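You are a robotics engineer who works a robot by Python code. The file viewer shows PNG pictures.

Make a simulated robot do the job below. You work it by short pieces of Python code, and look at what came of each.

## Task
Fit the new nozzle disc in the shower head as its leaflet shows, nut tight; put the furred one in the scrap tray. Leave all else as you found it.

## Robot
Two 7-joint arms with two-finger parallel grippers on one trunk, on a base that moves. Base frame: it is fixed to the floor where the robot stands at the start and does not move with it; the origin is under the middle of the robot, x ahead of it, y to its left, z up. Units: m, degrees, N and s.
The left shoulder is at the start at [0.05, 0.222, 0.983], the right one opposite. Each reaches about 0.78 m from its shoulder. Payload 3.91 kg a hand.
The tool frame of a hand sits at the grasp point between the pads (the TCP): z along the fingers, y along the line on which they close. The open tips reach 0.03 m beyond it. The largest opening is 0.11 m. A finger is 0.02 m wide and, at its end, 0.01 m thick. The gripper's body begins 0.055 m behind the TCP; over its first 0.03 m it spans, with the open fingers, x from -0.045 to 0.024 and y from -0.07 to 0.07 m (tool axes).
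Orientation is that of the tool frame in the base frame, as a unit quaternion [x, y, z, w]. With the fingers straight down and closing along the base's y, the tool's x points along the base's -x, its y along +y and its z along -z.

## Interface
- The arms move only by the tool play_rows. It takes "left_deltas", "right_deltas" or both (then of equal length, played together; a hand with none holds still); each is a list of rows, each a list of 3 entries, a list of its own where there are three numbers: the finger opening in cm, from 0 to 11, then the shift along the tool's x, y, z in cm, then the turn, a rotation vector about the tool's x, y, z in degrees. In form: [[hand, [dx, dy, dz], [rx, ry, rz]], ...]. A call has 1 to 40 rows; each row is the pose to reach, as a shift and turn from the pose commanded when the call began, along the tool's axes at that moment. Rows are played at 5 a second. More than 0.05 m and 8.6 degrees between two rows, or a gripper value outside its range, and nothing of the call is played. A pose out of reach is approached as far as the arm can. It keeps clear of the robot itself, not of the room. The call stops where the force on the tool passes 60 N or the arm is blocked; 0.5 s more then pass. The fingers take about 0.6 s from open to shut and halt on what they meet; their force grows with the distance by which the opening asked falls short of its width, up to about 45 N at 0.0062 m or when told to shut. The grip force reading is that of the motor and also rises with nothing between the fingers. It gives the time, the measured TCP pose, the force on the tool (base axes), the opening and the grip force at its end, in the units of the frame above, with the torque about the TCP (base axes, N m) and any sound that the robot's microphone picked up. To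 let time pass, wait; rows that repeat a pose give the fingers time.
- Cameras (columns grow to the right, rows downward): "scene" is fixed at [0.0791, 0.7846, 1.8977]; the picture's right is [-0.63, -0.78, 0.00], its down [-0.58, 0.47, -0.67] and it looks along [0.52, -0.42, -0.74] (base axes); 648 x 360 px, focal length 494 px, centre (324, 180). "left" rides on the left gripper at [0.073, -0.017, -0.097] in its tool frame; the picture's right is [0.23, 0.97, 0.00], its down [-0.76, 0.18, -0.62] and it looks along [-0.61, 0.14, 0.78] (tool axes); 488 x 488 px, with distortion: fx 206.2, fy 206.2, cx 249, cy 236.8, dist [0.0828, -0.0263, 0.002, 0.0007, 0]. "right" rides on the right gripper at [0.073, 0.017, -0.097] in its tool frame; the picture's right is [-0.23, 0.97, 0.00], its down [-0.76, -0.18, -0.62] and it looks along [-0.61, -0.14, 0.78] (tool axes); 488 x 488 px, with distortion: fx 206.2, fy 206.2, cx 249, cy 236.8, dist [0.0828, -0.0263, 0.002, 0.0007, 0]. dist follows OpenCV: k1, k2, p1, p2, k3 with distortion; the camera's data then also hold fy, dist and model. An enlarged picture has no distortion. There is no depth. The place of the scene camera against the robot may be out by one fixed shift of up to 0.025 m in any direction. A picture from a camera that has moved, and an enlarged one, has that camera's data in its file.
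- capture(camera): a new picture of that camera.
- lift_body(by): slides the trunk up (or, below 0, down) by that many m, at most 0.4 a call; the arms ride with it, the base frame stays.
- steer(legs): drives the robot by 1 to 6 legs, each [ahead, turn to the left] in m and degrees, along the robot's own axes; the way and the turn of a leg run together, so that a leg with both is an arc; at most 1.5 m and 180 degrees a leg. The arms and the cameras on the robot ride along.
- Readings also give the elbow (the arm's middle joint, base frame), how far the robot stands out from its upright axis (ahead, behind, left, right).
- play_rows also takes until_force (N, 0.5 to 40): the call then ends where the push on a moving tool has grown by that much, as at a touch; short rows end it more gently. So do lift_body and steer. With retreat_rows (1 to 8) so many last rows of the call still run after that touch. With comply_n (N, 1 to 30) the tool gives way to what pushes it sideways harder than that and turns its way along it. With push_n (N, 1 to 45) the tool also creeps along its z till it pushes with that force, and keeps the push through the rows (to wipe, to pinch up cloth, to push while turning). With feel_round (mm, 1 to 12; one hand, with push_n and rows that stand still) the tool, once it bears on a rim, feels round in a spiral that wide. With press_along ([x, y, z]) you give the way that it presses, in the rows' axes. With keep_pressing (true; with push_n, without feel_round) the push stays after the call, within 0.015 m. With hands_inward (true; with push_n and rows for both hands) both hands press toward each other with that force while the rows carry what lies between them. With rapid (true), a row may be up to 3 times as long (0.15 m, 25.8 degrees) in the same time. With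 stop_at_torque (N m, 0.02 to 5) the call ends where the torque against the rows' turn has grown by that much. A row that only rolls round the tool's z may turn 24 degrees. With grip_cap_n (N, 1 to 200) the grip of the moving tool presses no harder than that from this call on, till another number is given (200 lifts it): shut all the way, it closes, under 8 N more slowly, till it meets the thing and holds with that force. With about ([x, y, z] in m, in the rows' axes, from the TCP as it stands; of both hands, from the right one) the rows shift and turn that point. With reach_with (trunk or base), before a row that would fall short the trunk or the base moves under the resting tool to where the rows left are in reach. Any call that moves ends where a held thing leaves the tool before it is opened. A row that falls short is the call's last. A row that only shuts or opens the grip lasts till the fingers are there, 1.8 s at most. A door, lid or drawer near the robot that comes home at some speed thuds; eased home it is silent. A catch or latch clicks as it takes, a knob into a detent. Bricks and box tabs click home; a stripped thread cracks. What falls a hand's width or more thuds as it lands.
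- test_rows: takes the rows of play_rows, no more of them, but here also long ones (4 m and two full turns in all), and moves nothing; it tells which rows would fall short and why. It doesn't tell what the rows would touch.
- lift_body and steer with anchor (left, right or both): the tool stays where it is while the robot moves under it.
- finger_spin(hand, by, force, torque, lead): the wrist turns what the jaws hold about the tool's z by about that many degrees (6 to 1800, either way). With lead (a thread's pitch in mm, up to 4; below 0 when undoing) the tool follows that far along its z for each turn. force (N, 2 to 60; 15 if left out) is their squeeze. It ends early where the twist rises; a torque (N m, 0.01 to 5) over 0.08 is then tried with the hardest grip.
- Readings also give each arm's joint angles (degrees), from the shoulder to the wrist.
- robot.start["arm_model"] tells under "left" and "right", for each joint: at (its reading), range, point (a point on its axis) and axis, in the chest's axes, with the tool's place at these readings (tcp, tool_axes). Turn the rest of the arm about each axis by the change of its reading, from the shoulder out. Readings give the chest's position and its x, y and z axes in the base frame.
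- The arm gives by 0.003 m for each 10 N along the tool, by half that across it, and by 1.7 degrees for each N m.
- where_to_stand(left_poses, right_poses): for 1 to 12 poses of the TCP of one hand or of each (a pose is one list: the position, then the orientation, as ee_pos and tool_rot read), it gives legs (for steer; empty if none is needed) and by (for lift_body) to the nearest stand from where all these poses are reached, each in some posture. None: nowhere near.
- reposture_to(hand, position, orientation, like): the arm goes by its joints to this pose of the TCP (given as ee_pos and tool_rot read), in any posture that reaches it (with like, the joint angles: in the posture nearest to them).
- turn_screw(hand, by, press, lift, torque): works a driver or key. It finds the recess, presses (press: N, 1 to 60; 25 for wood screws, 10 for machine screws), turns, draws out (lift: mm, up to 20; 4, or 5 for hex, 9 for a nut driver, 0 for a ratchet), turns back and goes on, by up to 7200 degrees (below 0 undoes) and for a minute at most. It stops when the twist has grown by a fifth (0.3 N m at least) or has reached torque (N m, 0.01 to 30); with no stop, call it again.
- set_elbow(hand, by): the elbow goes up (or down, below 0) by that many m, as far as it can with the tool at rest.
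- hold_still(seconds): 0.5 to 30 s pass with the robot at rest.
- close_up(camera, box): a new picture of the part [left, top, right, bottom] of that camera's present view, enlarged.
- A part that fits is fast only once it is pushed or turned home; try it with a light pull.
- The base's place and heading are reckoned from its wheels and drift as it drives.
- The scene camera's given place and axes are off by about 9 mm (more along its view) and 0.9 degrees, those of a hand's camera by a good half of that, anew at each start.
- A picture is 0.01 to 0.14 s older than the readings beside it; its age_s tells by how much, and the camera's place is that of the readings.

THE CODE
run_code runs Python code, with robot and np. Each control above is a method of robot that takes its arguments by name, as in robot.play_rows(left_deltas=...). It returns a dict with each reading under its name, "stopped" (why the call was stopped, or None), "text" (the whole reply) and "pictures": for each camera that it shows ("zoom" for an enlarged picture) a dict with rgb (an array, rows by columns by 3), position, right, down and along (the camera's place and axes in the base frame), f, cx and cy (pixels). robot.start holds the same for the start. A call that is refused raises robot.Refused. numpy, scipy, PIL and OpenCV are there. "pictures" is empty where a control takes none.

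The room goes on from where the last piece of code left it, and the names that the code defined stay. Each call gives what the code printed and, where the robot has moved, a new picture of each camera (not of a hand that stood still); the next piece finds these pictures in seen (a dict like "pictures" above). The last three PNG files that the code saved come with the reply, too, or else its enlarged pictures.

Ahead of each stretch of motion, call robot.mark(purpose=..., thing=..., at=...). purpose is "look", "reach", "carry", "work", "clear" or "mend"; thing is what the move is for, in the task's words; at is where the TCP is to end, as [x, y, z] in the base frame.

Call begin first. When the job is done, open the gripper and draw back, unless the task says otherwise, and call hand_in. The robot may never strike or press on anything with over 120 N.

Request:
begin()

```text
The code runs in /workdir/runs/start0.
time_s: 0.0
left_ee_pos: [0.2996, 0.2694, 1.0533]
left_tool_rot: [-0.001, 1.0, 0.0, 0.0]
left_ft_force: [0.1, -0.8, -0.3]
left_moment: [0.01, 0.02, 0.03]
left_grip_width: 0.1105
left_grasp_force: 0.1
left_joint angles: [-3.7, 129.2, 38.2, 111.3, -41.0, 99.7, -139.0]
left_elbow: [0.0814, 0.4446, 1.1789]
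right_ee_pos: [0.4037, 0.0097, 1.0307]
right_tool_rot: [0.001, 1.0, 0.001, 0.0]
right_ft_force: [-0.7, 0.2, -0.3]
right_moment: [-0.01, 0.02, 0.02]
right_grip_width: 0.11
right_grasp_force: 0.0
right_joint angles: [112.5, 7.4, -73.2, 76.5, -71.3, 113.1, -103.6]
right_elbow: [0.3215, -0.2409, 1.1005]
trunk travel left (down, up): [-0.225, 0.257]
robot x, y, heading: [0.0023, -0.001, -0.1]
stands out: [0.448, 0.293, 0.52, 0.308]
chest position: [0.0013, -0.0004, 0.9828]
chest axes: [[1.0, 0.0, 0.0], [0.0, 1.0, 0.0], [0.0, 0.0, 1.0]]
at 0 s; pictures: scene, right, left
```

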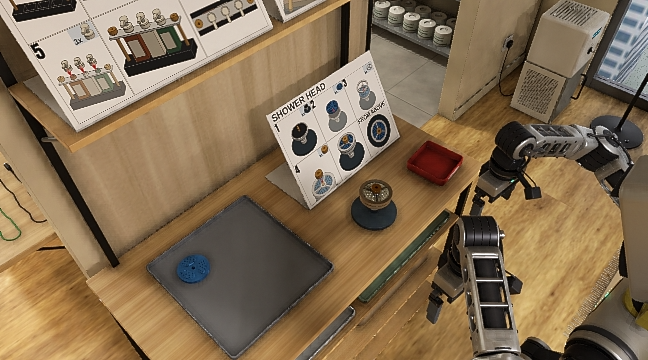

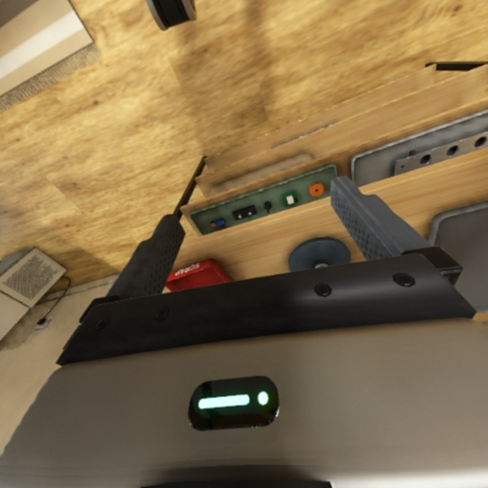

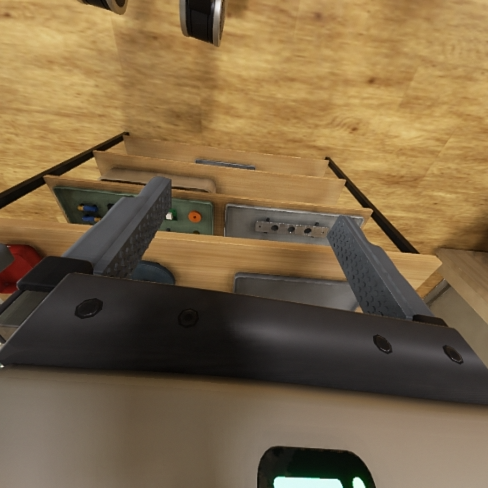

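```python
from PIL import Image
import json
def sv(p,name):
    Image.fromarray(p['rgb']).save(name)
r=robot.close_up(camera="scene",box=[260,40,410,215]); z=r['pictures']['zoom']; sv(z,'a.png'); print(z['rgb'].shape)
r=robot.close_up(camera="scene",box=[335,165,415,240]); z=r['pictures']['zoom']; sv(z,'b.png')
r=robot.close_up(camera="scene",box=[160,240,230,295]); z=r['pictures']['zoom']; sv(z,'c.png')
print(robot.start.keys())
print(robot.start['arm_model'])
print({k:v for k,v in robot.start['pictures']['scene'].items() if k!='rgb'})
```

```text
(360, 648, 3)
dict_keys(['stopped', 'text', 'time_s', 'left_ee_pos', 'left_tool_rot', 'left_ft_force', 'left_moment', 'left_grip_width', 'left_grasp_force', 'left_joint angles', 'left_elbow', 'right_ee_pos', 'right_tool_rot', 'right_ft_force', 'right_moment', 'right_grip_width', 'right_grasp_force', 'right_joint angles', 'right_elbow', 'trunk travel left (down, up)', 'robot x, y, heading', 'stands out', 'chest position', 'chest axes', 'pictures', 'arm_model'])
{'left': {'at': [-3.68, 129.22, 38.19, 111.33, -41.05, 99.71, -139.05], 'range': [[-66.0, 170.0], [-23.0, 147.0], [-147.0, 147.0], [2.0, 144.0], [-164.0, 164.0], [-115.0, 115.0], [-172.0, 172.0]], 'point': [[0.05, 0.1578, 0.0], [0.05, 0.2222, 0.0], [0.0536, 0.2914, 0.0563], [0.0784, 0.445, 0.1964], [0.1537, 0.397, 0.2268], [0.2994, 0.2705, 0.2598], [0.2994, 0.2705, 0.2048]], 'axis': [[0.0, -1.0, 0.0], [0.9979, 0.0, -0.0641], [-0.0405, -0.7747, -0.6311], [0.578, 0.497, -0.6472], [-0.7444, 0.646, -0.1687], [0.6554, 0.7553, 0.0], [0.0, 0.0, 1.0]], 'slides': [False, False, False, False, False, False, False], 'tcp': [0.2994, 0.2705, 0.0698], 'tool_axes': [[-1.0, 0.0, 0.0], [0.0, 1.0, 0.0], [0.0, 0.0, -1.0]]}, 'right': {'at': [112.48, 7.36, -73.23, 76.48, -71.26, 113.1, -103.63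], 'range': [[-66.0, 170.0], [-23.0, 147.0], [-147.0, 147.0], [2.0, 144.0], [-164.0, 164.0], [-115.0, 115.0], [-172.0, 172.0]], 'point': [[0.05, -0.1578, 0.0], [0.05, -0.2222, 0.0], [0.1318, -0.2337, 0.0339], [0.3228, -0.2414, 0.1191], [0.3606, -0.166, 0.1613], [0.4031, 0.009, 0.2383], [0.4031, 0.009, 0.1833]], 'axis': [[0.0, -1.0, 0.0], [0.3823, 0.0, -0.924], [0.9164, -0.1281, 0.3792], [-0.4002, -0.2862, 0.8706], [0.2172, 0.8933, 0.3935], [-0.9717, 0.2362, 0.0], [0.0003, 0.0011, -1.0]], 'slides': [False, False, False, False, False, False, False], 'tcp': [0.4032, 0.0092, 0.0483], 'tool_axes': [[-1.0, 0.0005, -0.0003], [0.0005, 1.0, 0.0011], [0.0003, 0.0011, -1.0]]}}
{'position': array([0.0791, 0.7846, 1.8977]), 'right': array([-0.6308, -0.7759,  0.    ]), 'down': array([-0.577 ,  0.4691, -0.6686]), 'along': array([ 0.5188, -0.4218, -0.7436]), 'f': 494.5, 'cx': 324.0, 'cy': 180.0, 'age_s': 0.036}
at 0 s; pictures: a.png, b.png, c.png
```

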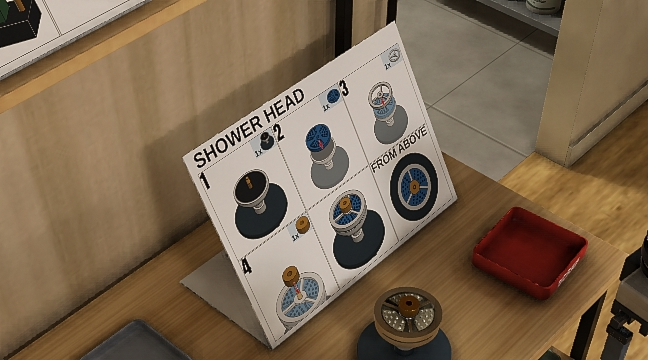

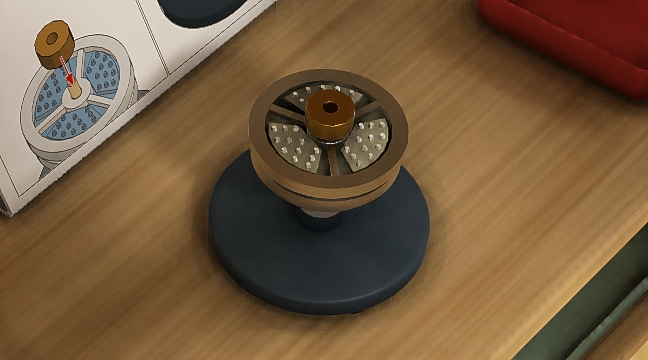

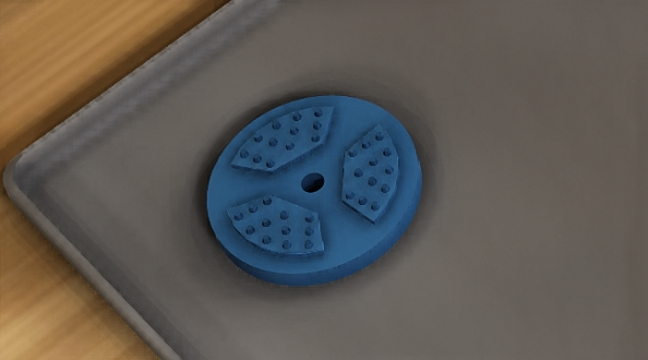

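```python
def zoom(cam,box,name=None,scale=1):
    r=robot.close_up(camera=cam,box=[int(b) for b in box]); z=r['pictures']['zoom']
    if name:
        im=Image.fromarray(z['rgb'])
        if scale!=1: im=im.resize((int(im.width*scale),int(im.height*scale)),Image.LANCZOS)
        im.save(name)
    return z
zoom("scene",[275,95,355,165],'a.png',2)
zoom("scene",[320,65,400,125],'b.png',2)
zoom("scene",[300,120,400,205],'c.png',2)
```

```text
at 0 s; pictures: a.png, b.png, c.png
```

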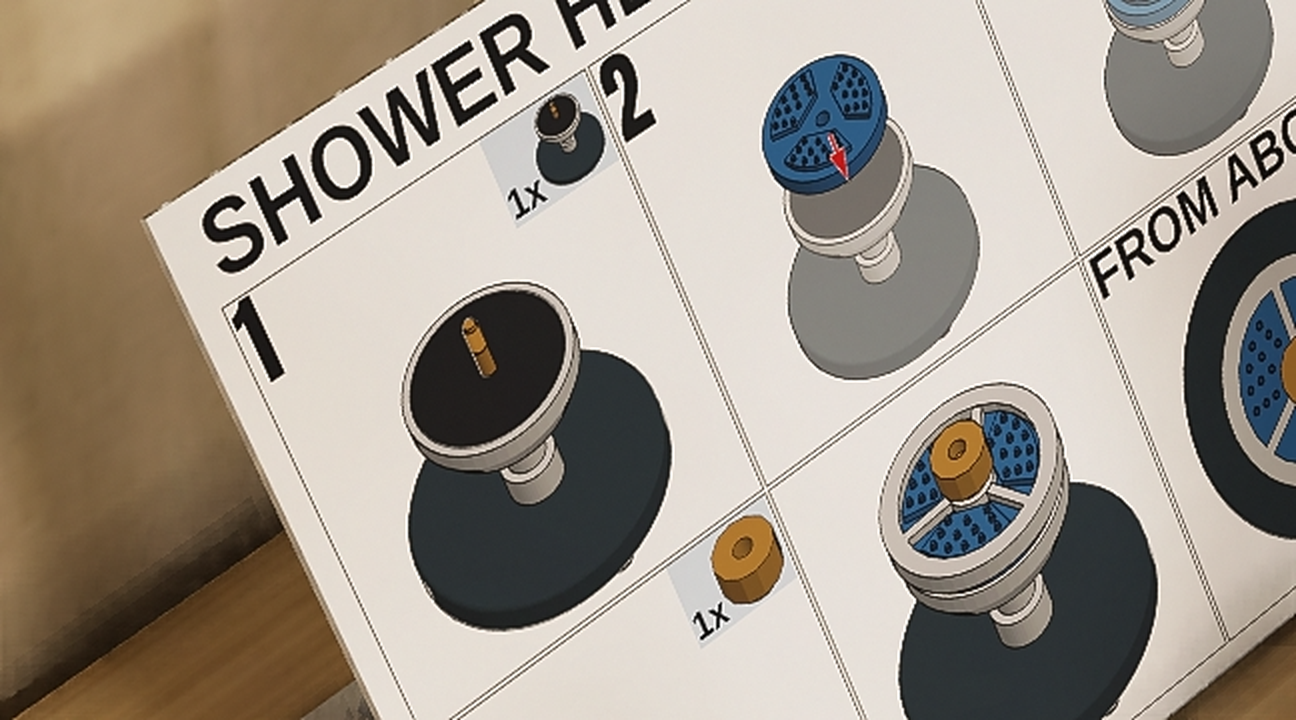

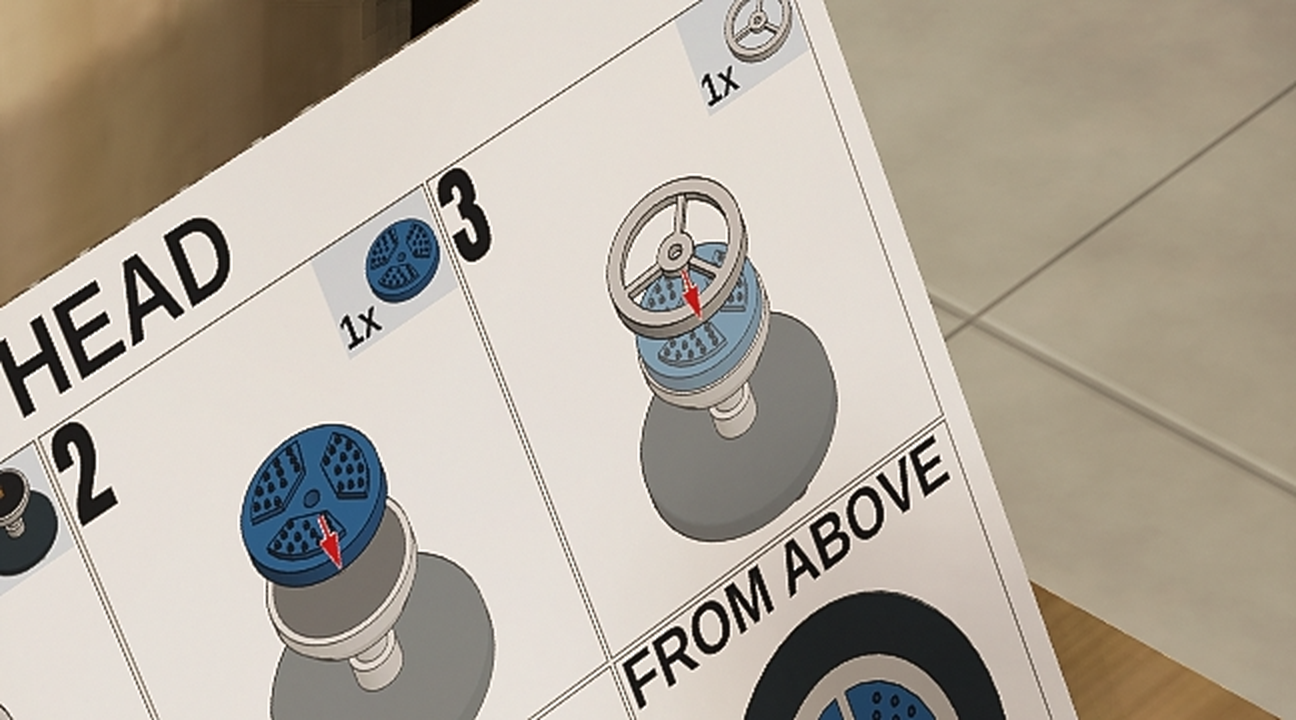

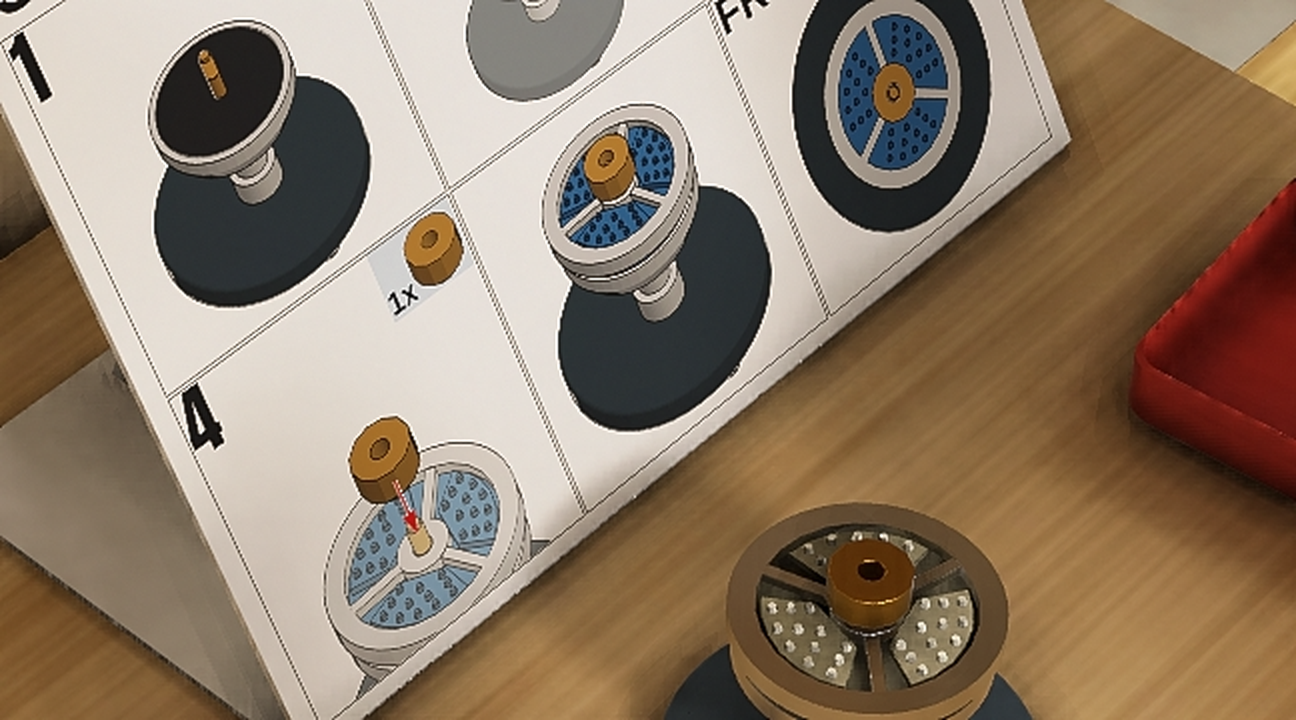

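```python
zH=zoom("scene",[349,172,403,232],'a.png',2)
zR=zoom("right",[270,215,370,285],'b.png',2)
zL=zoom("left",[0,220,260,310],'c.png',2)
for z in (zH,zR,zL): print({k:v for k,v in z.items() if k!='rgb'}, z['rgb'].shape)
for c in ('left','right'): print({k:v for k,v in robot.start['pictures'][c].items() if k!='rgb'})
```

```text
{'position': array([0.0791, 0.7846, 1.8977]), 'right': array([-0.6308, -0.7759,  0.    ]), 'down': array([-0.577 ,  0.4691, -0.6686]), 'along': array([ 0.5188, -0.4218, -0.7436]), 'f': 2967.3, 'cx': 12.0, 'cy': 48.0, 'age_s': 0.036} (360, 648, 3)
{'position': array([0.33  , 0.0253, 1.1272]), 'right': array([0.2272, 0.9738, 0.002 ]), 'down': array([ 0.7617, -0.179 ,  0.6226]), 'along': array([ 0.6067, -0.1399, -0.7825]), 'f': 1036.3, 'cx': -104.8, 'cy': 178.2, 'age_s': 0.033} (488, 488, 3)
{'position': array([0.226 , 0.2533, 1.1502]), 'right': array([-2.264e-01,  9.741e-01, -1.000e-04]), 'down': array([0.7622, 0.1772, 0.6226]), 'along': array([ 0.6064,  0.1409, -0.7825]), 'f': 409.3, 'cx': 466.1, 'cy': 188.8, 'age_s': 0.017} (488, 488, 3)
{'position': array([0.226 , 0.2533, 1.1502]), 'right': array([-2.264e-01,  9.741e-01, -1.000e-04]), 'down': array([0.7622, 0.1772, 0.6226]), 'along': array([ 0.6064,  0.1409, -0.7825]), 'f': 206.2, 'cx': 249.0, 'cy': 236.8, 'fy': 206.2, 'dist': array([ 0.0828, -0.0263,  0.002 ,  0.0007,  0.    ]), 'model': 'radial', 'age_s': 0.017}
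{'position': array([0.33  , 0.0253, 1.1272]), 'right': array([0.2272, 0.9738, 0.002 ]), 'down': array([ 0.7617, -0.179 ,  0.6226]), 'along': array([ 0.6067, -0.1399, -0.7825]), 'f': 206.2, 'cx': 249.0, 'cy': 236.8, 'fy': 206.2, 'dist': array([ 0.0828, -0.0263,  0.002 ,  0.0007,  0.    ]), 'model': 'radial', 'age_s': 0.033}
at 0 s; pictures: a.png, b.png, c.png
```

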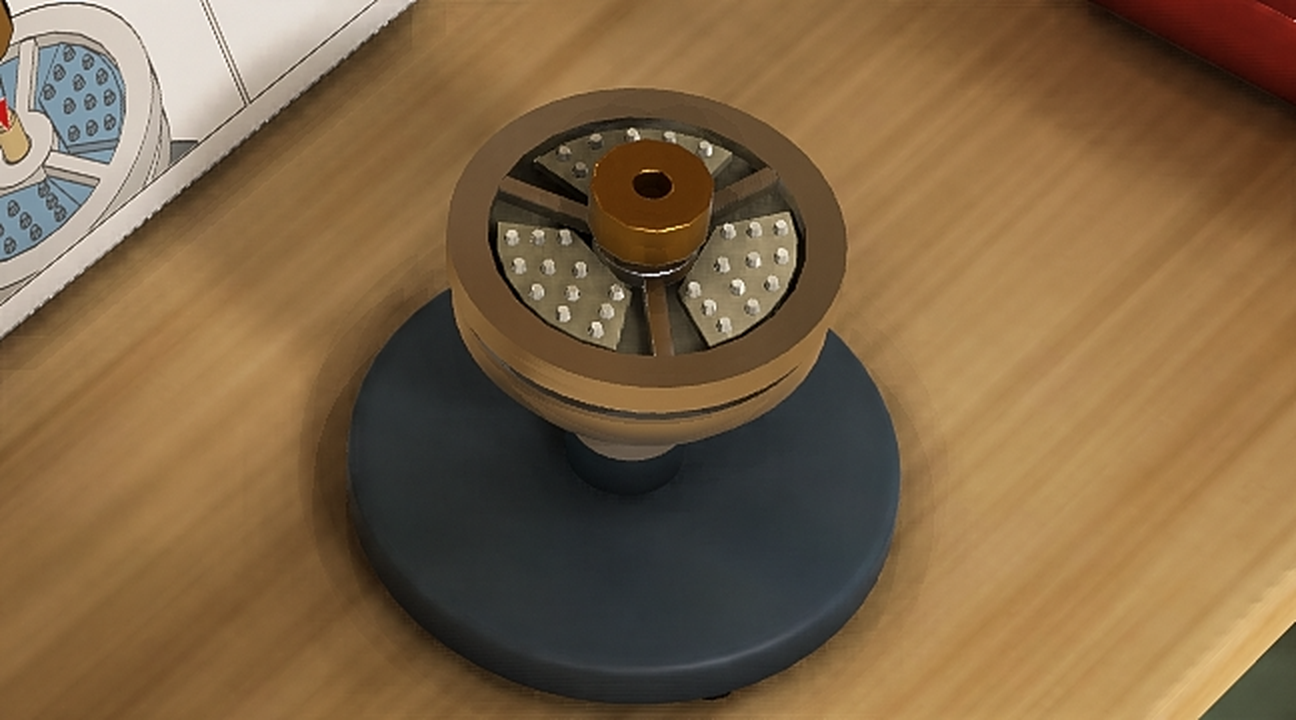

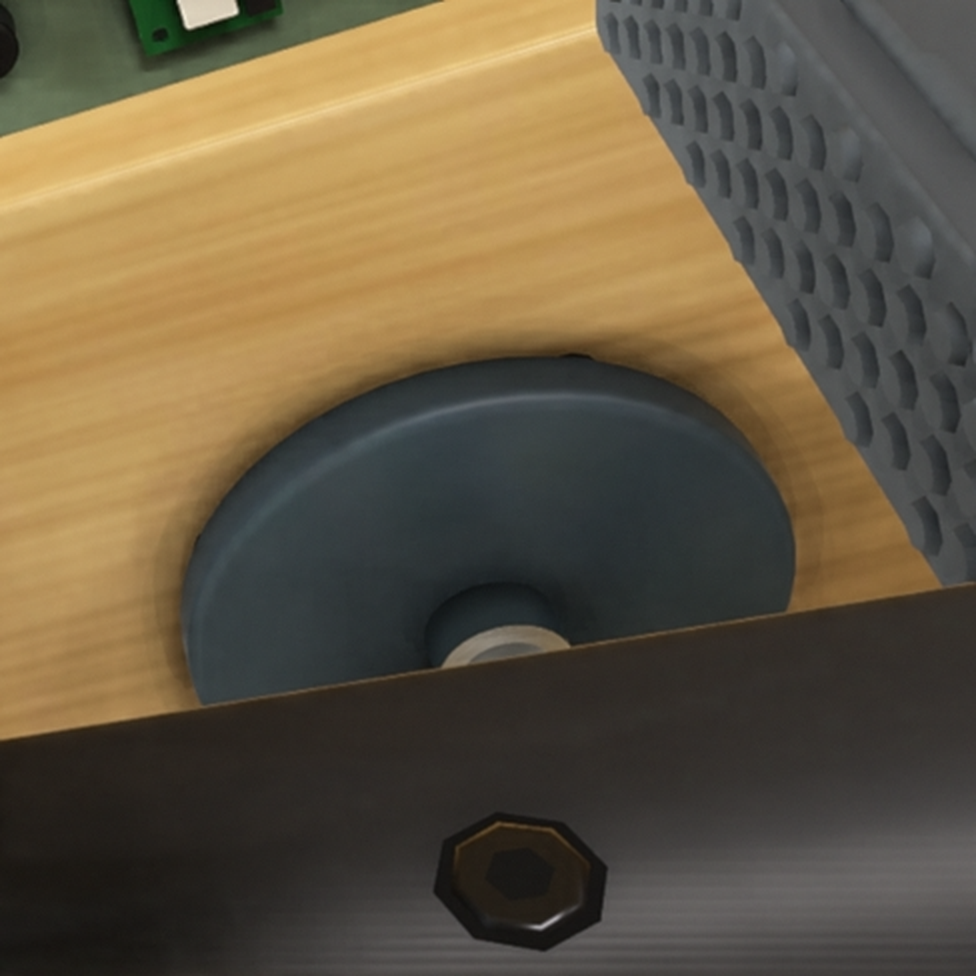

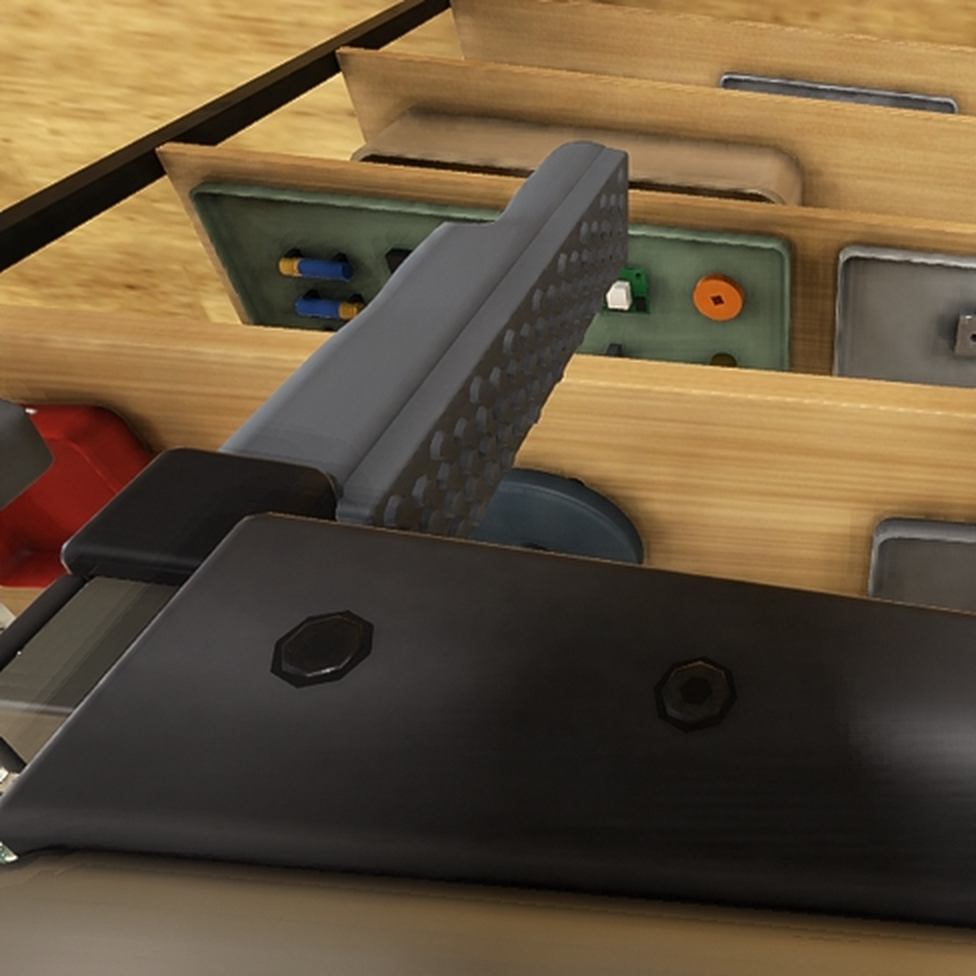

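```python
import cv2
from scipy.spatial.transform import Rotation as Rot
np.set_printoptions(precision=4,suppress=True,linewidth=160)
def ray(p,u,v):
    if 'dist' in p and p.get('dist') is not None:
        K=np.array([[p['f'],0,p['cx']],[0,p.get('fy',p['f']),p['cy']],[0,0,1.]])
        x,y=cv2.undistortPoints(np.array([[[u,v]]],float),K,np.array(p['dist'],float))[0,0]
    else:
        x=(u-p['cx'])/p['f']; y=(v-p['cy'])/p['f']
    d=np.array(p['along'])+x*np.array(p['right'])+y*np.array(p['down'])
    return np.array(p['position'],float), d/np.linalg.norm(d)
def tri(rs):
    A=np.zeros((3,3));b=np.zeros(3)
    for o,d in rs:
        M=np.eye(3)-np.outer(d,d);A+=M;b+=M@o
    X=np.linalg.solve(A,b)
    return X,[float(np.linalg.norm(np.cross(X-o,d))) for o,d in rs]
def onz(p,u,v,z):
    o,d=ray(p,u,v); return o+d*(z-o[2])/d[2]
def proj(p,X):
    X=np.atleast_2d(X)-np.array(p['position'])
    c=np.stack([X@np.array(p['right']),X@np.array(p['down']),X@np.array(p['along'])],1)
    if 'dist' in p and p.get('dist') is not None:
        K=np.array([[p['f'],0,p['cx']],[0,p.get('fy',p['f']),p['cy']],[0,0,1.]])
        return cv2.projectPoints(c,np.zeros(3),np.zeros(3),K,np.array(p['dist'],float))[0][:,0]
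    return np.stack([p['cx']+p['f']*c[:,0]/c[:,2],p['cy']+p['f']*c[:,1]/c[:,2]],1)
rs=[ray(zH,718/2,696/2),ray(zR,576/2,356/2),ray(zL,578/2,481/2)]
print(tri(rs),tri(rs[1:]),tri(rs[:2]))
print(tri([ray(zH,626/2,455/2),ray(zR,490/2,635/2)]))
S=robot.start['pictures']['scene']
for zt in (0.80,0.82,0.84):
    print(zt)
    for n,(u,v) in dict(tray1=(146,266),tray2=(245,195),tray3=(333,266),tray4=(234,359),disc=(193,267),red=(435,163),base=(374,211),leafL=(309,210),leafR=(401,137),leafback=(265,176),benchR=(479,166),benchBL=(87,279)).items():
        print('  ',n,onz(S,u,v,zt))
```

```text
(array([0.6247, 0.1294, 0.7862]), [0.01917030492398135, 0.007469034668249576, 0.012085731972156228]) (array([0.626 , 0.1233, 0.796 ]), [0.0020061564929476387, 0.002006156492947801]) (array([0.6279, 0.1314, 0.7733]), [0.012567649852774468, 0.012567649852774579])
(array([0.6842, 0.1083, 0.7949]), [0.0148385954735788, 0.014838595473578877])
0.8
   tray1 [0.9031 0.7068 0.8   ]
   tray2 [0.9443 0.377  0.8   ]
   tray3 [0.5986 0.3323 0.8   ]
   tray4 [0.5521 0.6612 0.8   ]
   disc [0.824  0.6142 0.8   ]
   red [ 0.6839 -0.1478  0.8   ]
   base [0.6644 0.1266 0.8   ]
   leafL [0.7831 0.2669 0.8   ]
   leafR [ 0.833  -0.1497  0.8   ]
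   leafback [0.9694 0.2894 0.8   ]
   benchR [ 0.5902 -0.2428  0.8   ]
   benchBL [0.9618 0.8396 0.8   ]
0.82
   tray1 [0.8881 0.7082 0.82  ]
   tray2 [0.9285 0.3845 0.82  ]
   tray3 [0.5892 0.3405 0.82  ]
   tray4 [0.5435 0.6635 0.82  ]
   disc [0.8104 0.6173 0.82  ]
   red [ 0.6729 -0.1308  0.82  ]
   base [0.6537 0.1386 0.82  ]
   leafL [0.7703 0.2764 0.82  ]
   leafR [ 0.8192 -0.1327  0.82  ]
   leafback [0.9532 0.2984 0.82  ]
   benchR [ 0.5809 -0.2241  0.82  ]
   benchBL [0.9457 0.8386 0.82  ]
0.84
   tray1 [0.8731 0.7097 0.84  ]
   tray2 [0.9128 0.3919 0.84  ]
   tray3 [0.5797 0.3487 0.84  ]
   tray4 [0.5349 0.6657 0.84  ]
   disc [0.7968 0.6204 0.84  ]
   red [ 0.6619 -0.1138  0.84  ]
   base [0.6431 0.1506 0.84  ]
   leafL [0.7575 0.2858 0.84  ]
   leafR [ 0.8055 -0.1156  0.84  ]
   leafback [0.937  0.3074 0.84  ]
   benchR [ 0.5716 -0.2054  0.84  ]
   benchBL [0.9297 0.8376 0.84  ]
at 0 s; pictures: none, as the robot has not moved
```

```python
zA=zoom("scene",[400,255,500,335],'a.png',2)
zB=zoom("scene",[400,130,540,240],'b.png',2)
zC=zoom("left",[220,180,460,330],'c.png',2)
for h,p in (('L',[0.2996, 0.2694, 1.0533]),('R',[0.4037, 0.0097, 1.0307])):
    for s in (1,-1):
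        X=np.array(p)+[0,s*0.06,-0.03]
        print(h,s,proj(S,X),proj(zA,X)*2,proj(zB,X)*2)
```

```text
L 1 [[434.6746 306.0599]] [[510.1832 459.667 ]] [[ 416.8765 1152.3892]]
L -1 [[474.8248 272.0881]] [[871.5754 153.8863]] [[679.6998 930.0095]]
R 1 [[476.1975 213.5248]] [[ 883.9317 -373.2427]] [[688.686  546.6537]]
R -1 [[508.4804 188.6562]] [[1174.5104 -597.0854]] [[900.01   383.8636]]
at 0 s; pictures: a.png, b.png, c.png
```

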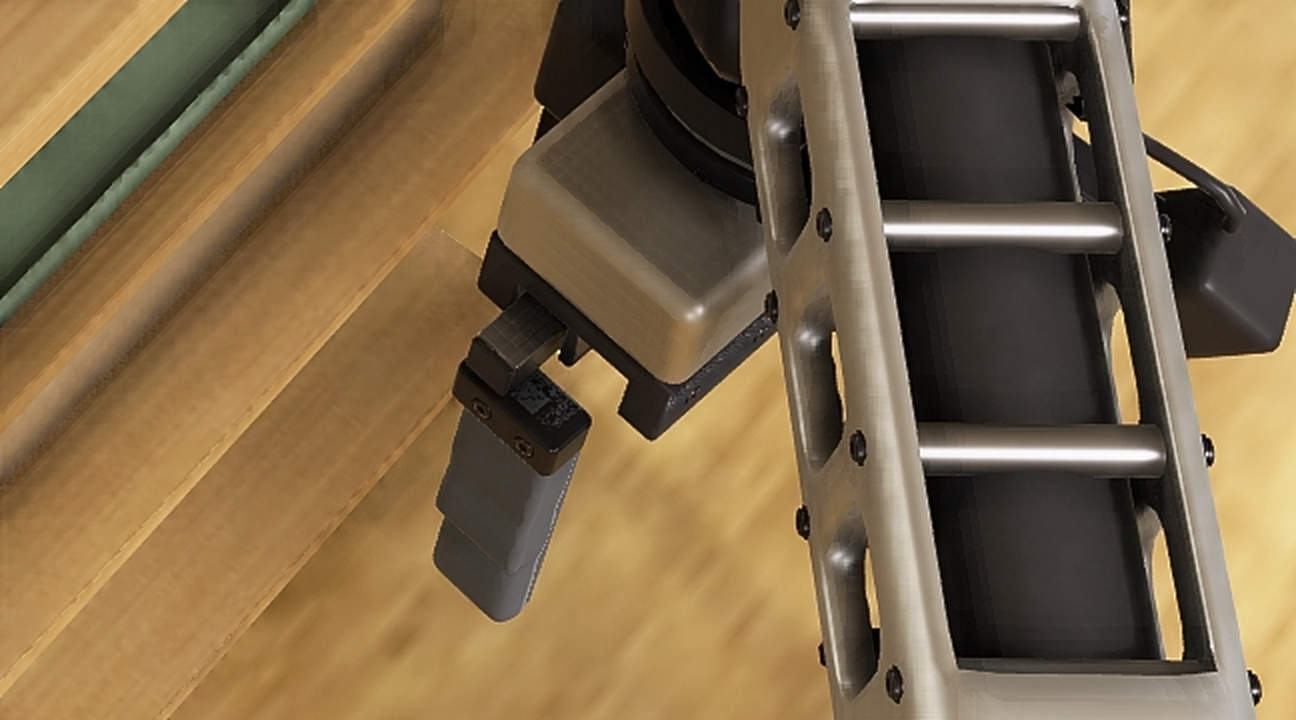

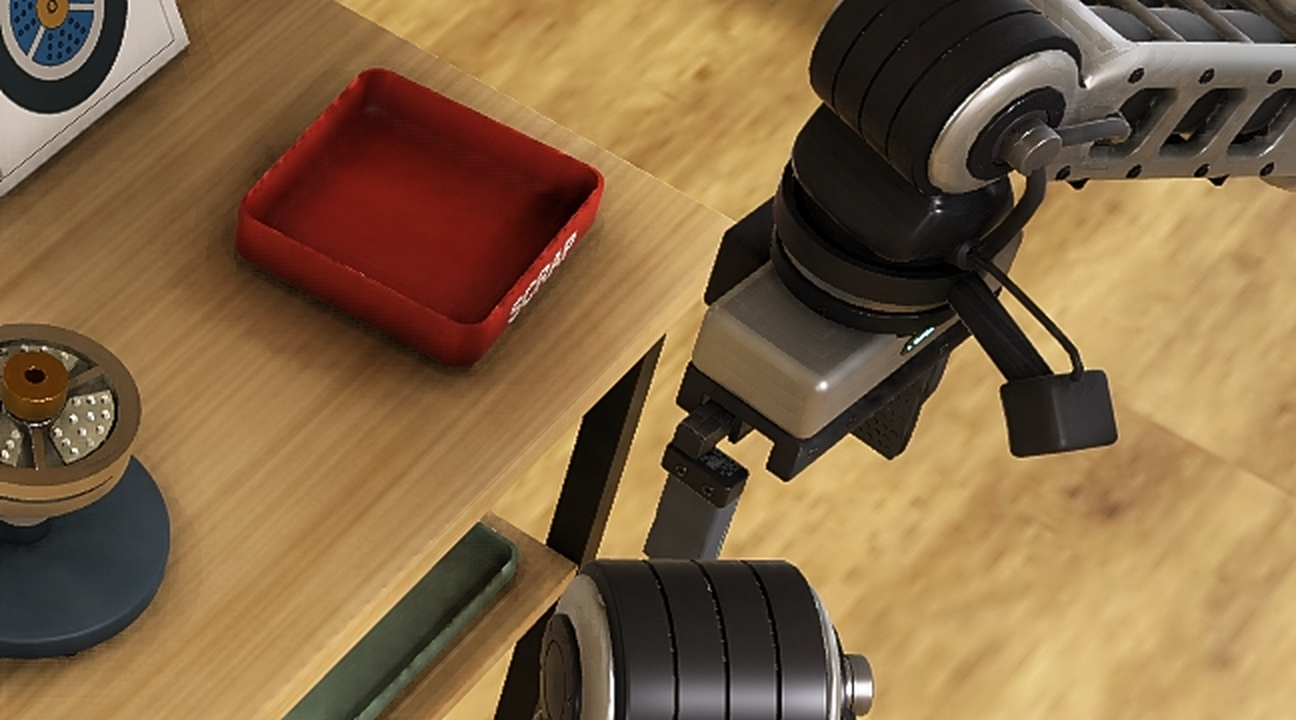

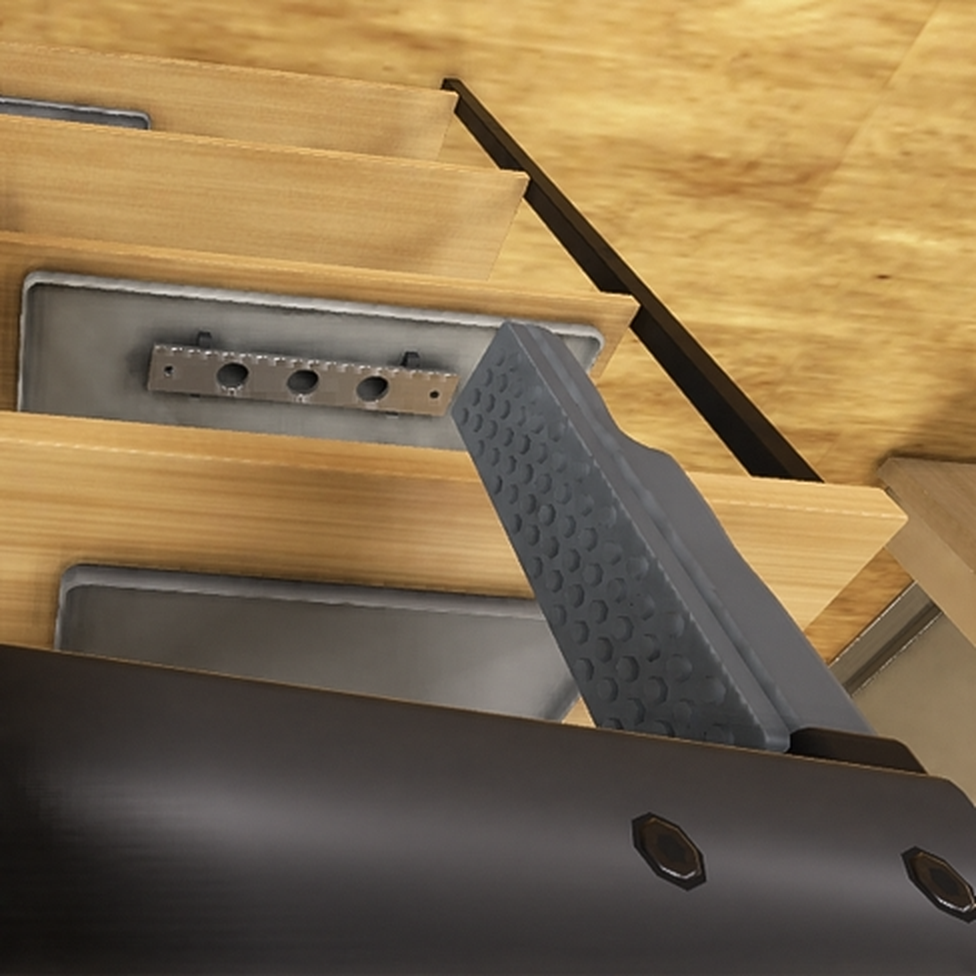

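```python
from scipy.optimize import least_squares
def shifted(p,s,w=np.zeros(3)):
    q=dict(p); R=Rot.from_rotvec(w).as_matrix()
    q['position']=np.array(p['position'])+s
    for k in ('right','down','along'): q[k]=R@np.array(p[k])
    return q
obs=[(zA,np.array([0.2996,0.2694+0.06,1.0233]),(480/2,583/2),1),(zB,np.array([0.4037,0.0097-0.06,1.0007]),(882/2,438/2),1),(zH,np.array([0.626,0.1233,0.796]),(359,348),0.5)]
def res(x):
    r=[]
    for p,X,uv,w in obs:
        q=shifted(p,x[:3],x[3:]); o,d=ray(q,*uv); r+=list(np.cross(X-o,d)/0.002*w)
    r+=list(x[:3]/0.018)+list(x[3:]/0.009)
    return r
sol=least_squares(res,np.zeros(6)); print(sol.x,np.array(res(sol.x)))
SC=sol.x.copy()
def sc(p): return shifted(p,SC[:3],SC[3:])
S2=sc(S)
zt=0.796
for n,(u,v) in dict(tray1=(146,266),tray2=(245,195),tray3=(333,266),tray4=(234,359),disc=(193,267),leafL=(309,210),leafR=(401,137),leafback=(265,176),benchBL=(87,279)).items():
    print('  ',n,onz(S2,u,v,zt+0.01*(n[:4] in('tray','disc'))))
print('base top',onz(sc(zH),626/2,455/2,zt+0.015))
for n,(u,v) in dict(r1=(370,68),r2=(608,175),r3=(478,330),r4=(235,210)).items(): print(n,onz(sc(zB),u/2,v/2,zt+0.03))
print('edge',onz(sc(zB),300/2,670/2,zt),onz(sc(zB),660/2,310/2,zt))
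print('left cam bench corner',onz(zC,905/2,517/2,zt),onz(zC,2,440/2,zt),'mat',onz(zC,62/2,575/2,zt+0.008))
for z in (0.88,0.9,0.92): print(z,'nut',onz(sc(zH),652/2,184/2,z),'ring',onz(sc(zH),647/2,236/2,z))
Lp=robot.start['pictures']['left'];Rp=robot.start['pictures']['right']
print('wheels',onz(Lp,203,44,0.06),onz(Lp,110,12,0.06),onz(Rp,177,26,0.06), 'legs',onz(Lp,127,132,0),onz(zC,450/2,80/2,0))
```

```text
[ 0.01   -0.0224  0.0021  0.0002 -0.007  -0.0053] [ 0.4449  0.2692 -0.0261 -0.4973 -0.5804  0.3504  0.251   0.9126 -0.4061  0.5561 -1.2459  0.1183  0.0183 -0.7829 -0.5927]
   tray1 [0.9219 0.68   0.806 ]
   tray2 [0.9616 0.3493 0.806 ]
   tray3 [0.6138 0.3073 0.806 ]
   tray4 [0.569  0.6365 0.806 ]
   disc [0.8417 0.5877 0.806 ]
   leafL [0.8052 0.2357 0.796 ]
   leafR [ 0.8535 -0.1856  0.796 ]
   leafback [0.9946 0.2567 0.796 ]
   benchBL [0.9899 0.8132 0.796 ]
base top [0.6786 0.1011 0.811 ]
r1 [ 0.7681 -0.213   0.826 ]
r2 [ 0.6474 -0.2443  0.826 ]
r3 [ 0.6207 -0.1232  0.826 ]
r4 [ 0.7426 -0.0938  0.826 ]
edge [0.5543 0.0561 0.796 ] [ 0.5903 -0.2221  0.796 ]
left cam bench corner [0.4734 0.7659 0.796 ] [0.5323 0.2599 0.796 ] mat [0.621 0.308 0.804]
0.88 nut [0.6954 0.0838 0.88  ] ring [0.6846 0.0955 0.88  ]
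0.9 nut [0.6835 0.0971 0.9   ] ring [0.673  0.1086 0.9   ]
0.92 nut [0.6716 0.1104 0.92  ] ring [0.6613 0.1217 0.92  ]
wheels [0.2041 0.0696 0.06  ] [ 0.1988 -0.2536  0.06  ] [ 0.1692 -0.197   0.06  ] legs [ 0.6074 -0.2782  0.    ] [0.4904 0.7449 0.    ]
at 0 s; pictures: none, as the robot has not moved
```

```python
z1=zoom("left",[60,0,260,120],'a.png',1.5)
z2=zoom("right",[100,0,340,120],'b.png',1.5)
z3=zoom("scene",[450,100,648,360],'c.png',2)
def Rdown(yaw):  # fingers down; yaw=0: tool x along -x
    return Rot.from_euler('z',yaw,degrees=True)*Rot.from_quat([0,1,0,0])
def pose(p,yaw): return list(map(float,p))+list(map(float,Rdown(yaw).as_quat()))
L=[pose([0.842,0.588,0.84],20),pose([0.842,0.588,0.90],20),pose([0.679,0.101,0.90],-30),pose([0.679,0.101,0.98],-30),pose([0.695,-0.168,0.835],-50),pose([0.695,-0.168,0.9],-50)]
R_=[pose([0.679,0.101,0.92],30),pose([0.679,0.101,1.0],30)]
print(robot.where_to_stand(left_poses=L,right_poses=R_)['text'])
print(robot.where_to_stand(left_poses=L[:4],right_poses=R_+[pose([0.695,-0.168,0.835],0)])['text'])
```

```text
legs: None
by: None
legs: [[0.0, 45.0], [0.3182, 0.0], [0.0, -60.0]]
by: 0.2
at 0 s; pictures: scene, a.png, b.png, c.png
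```

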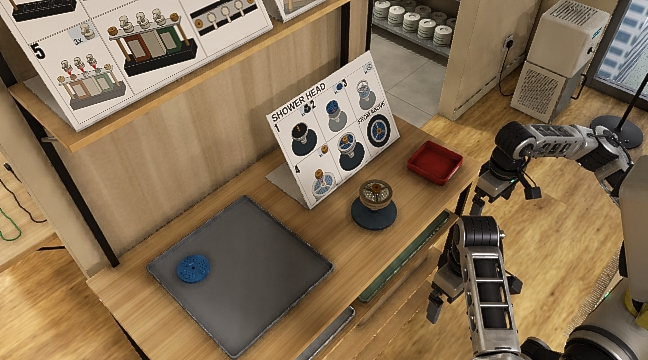

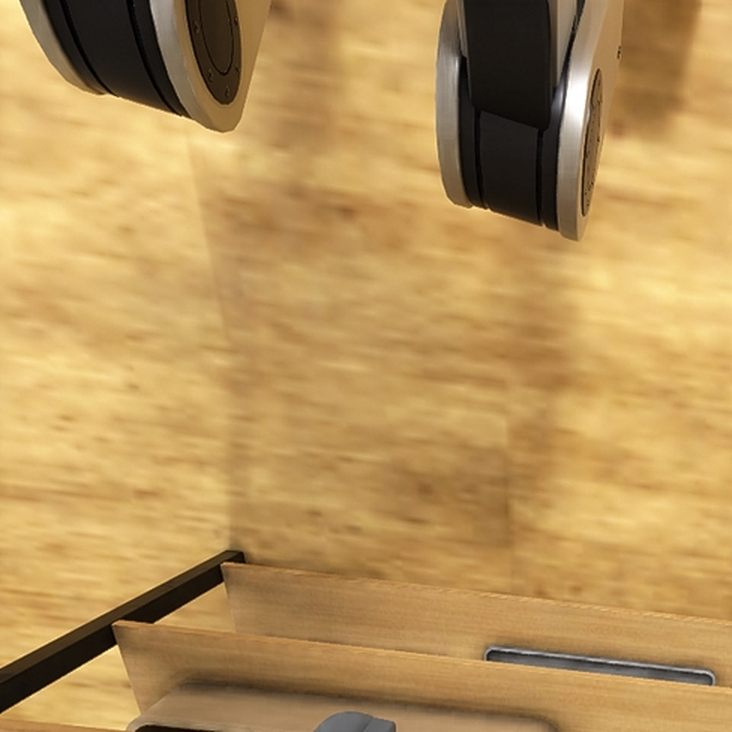

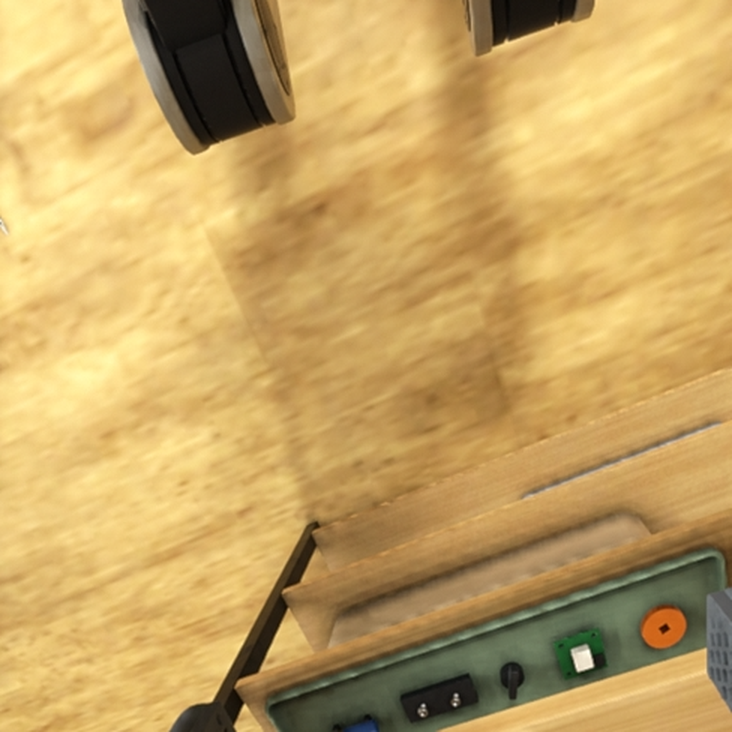

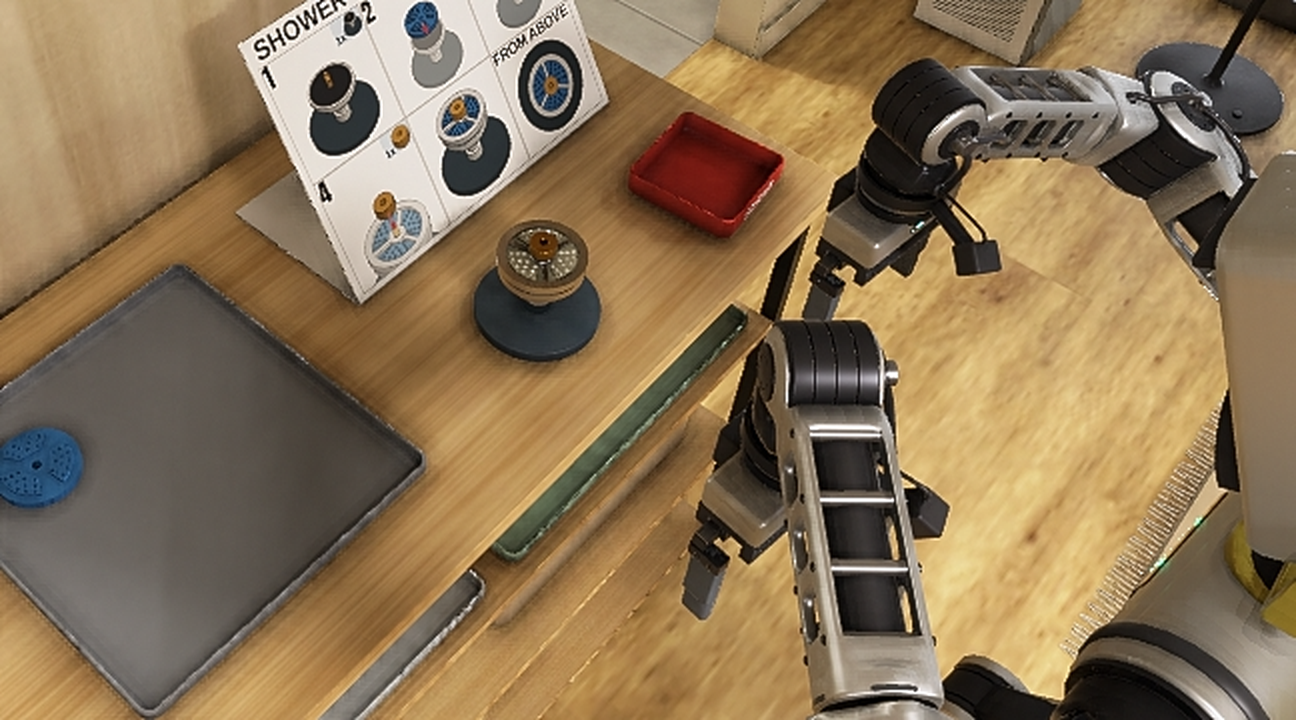

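```python
AM=robot.start['arm_model']
def fk(h,q):
    m=AM[h]; R=np.eye(3); t=np.zeros(3); pts=[];axs=[]
    for i in range(7):
        p=np.array(m['point'][i]); a=np.array(m['axis'][i]); a=a/np.linalg.norm(a)
        pts.append(R@p+t); axs.append(R@a)
        Ri=Rot.from_rotvec(a*np.radians(q[i]-m['at'][i])).as_matrix()
        t=t+R@(p-Ri@p); R=R@Ri
    return R@np.array(m['tcp'])+t, R@np.array(m['tool_axes']).T, np.array(pts), np.array(axs)
def ik(h,P,Rm,q0=None,margin=3,it=80):
    m=AM[h]; lo,hi=np.array(m['range']).T; lo=lo+margin; hi=hi-margin
    q=np.clip(np.array(m['at'] if q0 is None else q0,float),lo,hi)
    for _ in range(it):
        p,R,pts,axs=fk(h,q)
        e=np.r_[P-p,0.3*Rot.from_matrix(Rm@R.T).as_rotvec()]
        if np.linalg.norm(e)<2e-4: break
        J=np.vstack([np.cross(axs,p-pts).T,0.3*axs.T])
        act=np.ones(7,bool)
        for k in range(3):
            Jw=J*act; dq=Jw.T@np.linalg.solve(Jw@Jw.T+2e-4*np.eye(6),e)
            bad=((q<=lo+1e-6)&(dq<0))|((q>=hi-1e-6)&(dq>0))
            if not bad.any(): break
            act&=~bad
        dq=np.degrees(dq); dq*=min(1,15/max(1e-9,np.abs(dq).max()))
        q=np.clip(q+dq,lo,hi)
    return q,np.linalg.norm(e),pts
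def chest(base,zc):
    return np.array([base[0],base[1],zc]),Rot.from_euler('z',base[2],degrees=True).as_matrix()
def ikw(h,base,zc,P,yaw,q0=None):
    c,Rc=chest(base,zc)
    q,e,pts=ik(h,Rc.T@(np.array(P)-c),Rc.T@Rdown(yaw).as_matrix(),q0)
    return q,e,(Rc@pts[3]+c)
print(fk('left',AM['left']['at'])[:2])
def clear(base):
    c,Rc=chest(base,0); n=np.array([0.993,0.118,0])
    return min(0.559-n@(c+Rc@np.array(p)) for p in ([0.23,0.16,0],[0.23,-0.16,0]))
for base,zc in [((0.225,0.225,-15),1.18),((0.225,0.225,-15),1.05),((0.24,0.25,0),1.05),((0.25,0.12,-20),1.05),((0.24,0.28,-10),1.1),((0.24,0.24,-10),1.1)]:
    print(base,zc,'clear',round(clear(base),3))
    for n,h,P,yaw in [('disc','left',[0.842,0.588,0.83],10),('headL','left',[0.679,0.101,0.90],-40),('headLup','left',[0.679,0.101,1.0],-40),('scrapL','left',[0.695,-0.168,0.835],-55),('headR','right',[0.679,0.101,0.92],10),('headRup','right',[0.679,0.101,1.0],10),('scrapR','right',[0.695,-0.168,0.835],0)]:
        q,e,el=ikw(h,base,zc,P,yaw); print('   ',n,round(e,4),q.round(0),el.round(2))
```

```text
(array([0.2994, 0.2705, 0.0698]), array([[-1.,  0.,  0.],
       [ 0.,  1.,  0.],
       [ 0.,  0., -1.]]))
(0.225, 0.225, -15) 1.18 clear 0.036
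    disc 0.0624 [ -63.  137.    2.   73.  -32.   38. -169.] [0.58 0.57 1.26]
    headL 0.1626 [ -63.  144.   51.  114.  -79.   49. -136.] [0.59 0.52 1.28]
    headLup 0.131 [ -63.  144.   64.  111.  -73.   62. -137.] [0.59 0.52 1.29]
    scrapL 0.4104 [ -63.  144.   56.  120.  -90.   37. -137.] [0.59 0.52 1.28]
    headR 0.0002 [  82.   11.  -91.   78.  -98.   85. -137.] [ 0.49 -0.11  1.14]
    headRup 0.0 [  89.   12.  -86.   80.  -92.   93. -137.] [ 0.49 -0.12  1.17]
    scrapR 0.0 [  72.   33.  -89.   59.  -98.   75. -168.] [ 0.42 -0.21  1.1 ]
(0.225, 0.225, -15) 1.05 clear 0.036
    disc 0.0001 [ -63.  134.   20.   56.  -42.   65. -169.] [0.57 0.58 1.13]
    headL 0.1254 [ -63.  144.   68.  109.  -72.   66. -138.] [0.59 0.52 1.16]
    headLup 0.1202 [ -63.  144.   81.  104.  -68.   80. -138.] [0.59 0.52 1.16]
    scrapL 0.3712 [ -63.  144.   64.  111.  -71.   44. -154.] [0.59 0.52 1.16]
    headR 0.0 [  93.   11.  -83.   79.  -88.   98. -137.] [ 0.49 -0.11  1.07]
    headRup 0.0 [ 101.    9.  -79.   73.  -83.  105. -139.] [ 0.49 -0.1   1.11]
    scrapR 0.0 [  84.   37.  -84.   68.  -95.   90. -164.] [ 0.41 -0.23  1.03]
(0.24, 0.25, 0) 1.05 clear 0.044
    disc 0.0547 [ -63.  144.   33.   68.  -52.   60. -158.] [0.52 0.64 1.15]
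    headL 0.2329 [ -63.  144.   73.  120.  -75.   58. -139.] [0.52 0.63 1.16]
    headLup 0.2264 [ -63.  144.   83.  114.  -68.   68. -143.] [0.52 0.63 1.16]
    scrapL 0.4793 [ -63.  144.   69.  121.  -74.   39. -156.] [0.52 0.63 1.16]
    headR 0.0 [  91.   39.  -80.  102.  -87.  100. -127.] [ 0.53 -0.14  1.06]
    headRup 0.0 [  99.   36.  -75.   96.  -80.  109. -127.] [ 0.54 -0.13  1.09]
    scrapR 0.0 [  80.   69.  -82.   88.  -93.   89. -161.] [ 0.42 -0.24  1.03]
(0.25, 0.12, -20) 1.05 clear 0.019
    disc 0.0167 [ -63.  104.   46.   59.  -76.   77. -169.] [0.55 0.55 1.08]
    headL 0.0041 [ -63.  144.   65.  110.  -72.   75. -134.] [0.64 0.38 1.16]
    headLup 0.0001 [ -60.  144.   79.  103.  -65.   92. -135.] [0.63 0.39 1.17]
    scrapL 0.2468 [ -63.  144.   61.  108.  -70.   51. -153.] [0.64 0.38 1.16]
    headR 0.0002 [  95.  -10.  -85.   69.  -87.   96. -130.] [ 0.52 -0.14  1.08]
    headRup 0.0002 [ 104.  -12.  -79.   62.  -81.  103. -133.] [ 0.51 -0.12  1.12]
    scrapR 0.0 [  85.   26.  -86.   79.  -95.   90. -148.] [ 0.44 -0.31  1.03]
(0.24, 0.28, -10) 1.1 clear 0.021
    disc 0.024 [ -63.  144.   16.   69.  -39.   51. -160.] [0.58 0.62 1.19]
    headL 0.209 [ -63.  144.   65.  116.  -75.   55. -136.] [0.58 0.61 1.21]
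    headLup 0.1943 [ -63.  144.   76.  112.  -70.   66. -137.] [0.58 0.61 1.21]
    scrapL 0.4597 [ -63.  144.   65.  122.  -85.   38. -140.] [0.58 0.61 1.21]
    headR 0.0001 [  87.   29.  -84.   93.  -92.   94. -136.] [ 0.49 -0.12  1.09]
    headRup 0.0 [  95.   28.  -79.   91.  -86.  103. -136.] [ 0.5  -0.11  1.13]
    scrapR 0.0032 [  85.   51.  -97.   71.  -90.   79. -169.] [ 0.41 -0.2   1.08]
(0.24, 0.24, -10) 1.1 clear 0.026
    disc 0.0226 [ -63.  144.    9.   65.  -31.   51. -169.] [0.58 0.58 1.19]
    headL 0.1757 [ -63.  144.   64.  116.  -75.   57. -137.] [0.58 0.57 1.21]
    headLup 0.1606 [ -63.  144.   76.  111.  -70.   69. -138.] [0.58 0.57 1.21]
    scrapL 0.4254 [ -63.  144.   62.  117.  -75.   39. -153.] [0.58 0.57 1.21]
    headR 0.0 [  88.   23.  -85.   91.  -92.   94. -132.] [ 0.51 -0.13  1.09]
    headRup 0.0001 [  95.   22.  -80.   89.  -85.  102. -132.] [ 0.51 -0.13  1.13]
    scrapR 0.0 [  78.   49.  -85.   76.  -96.   84. -163.] [ 0.42 -0.23  1.06]
at 0 s; pictures: none, as the robot has not moved
```

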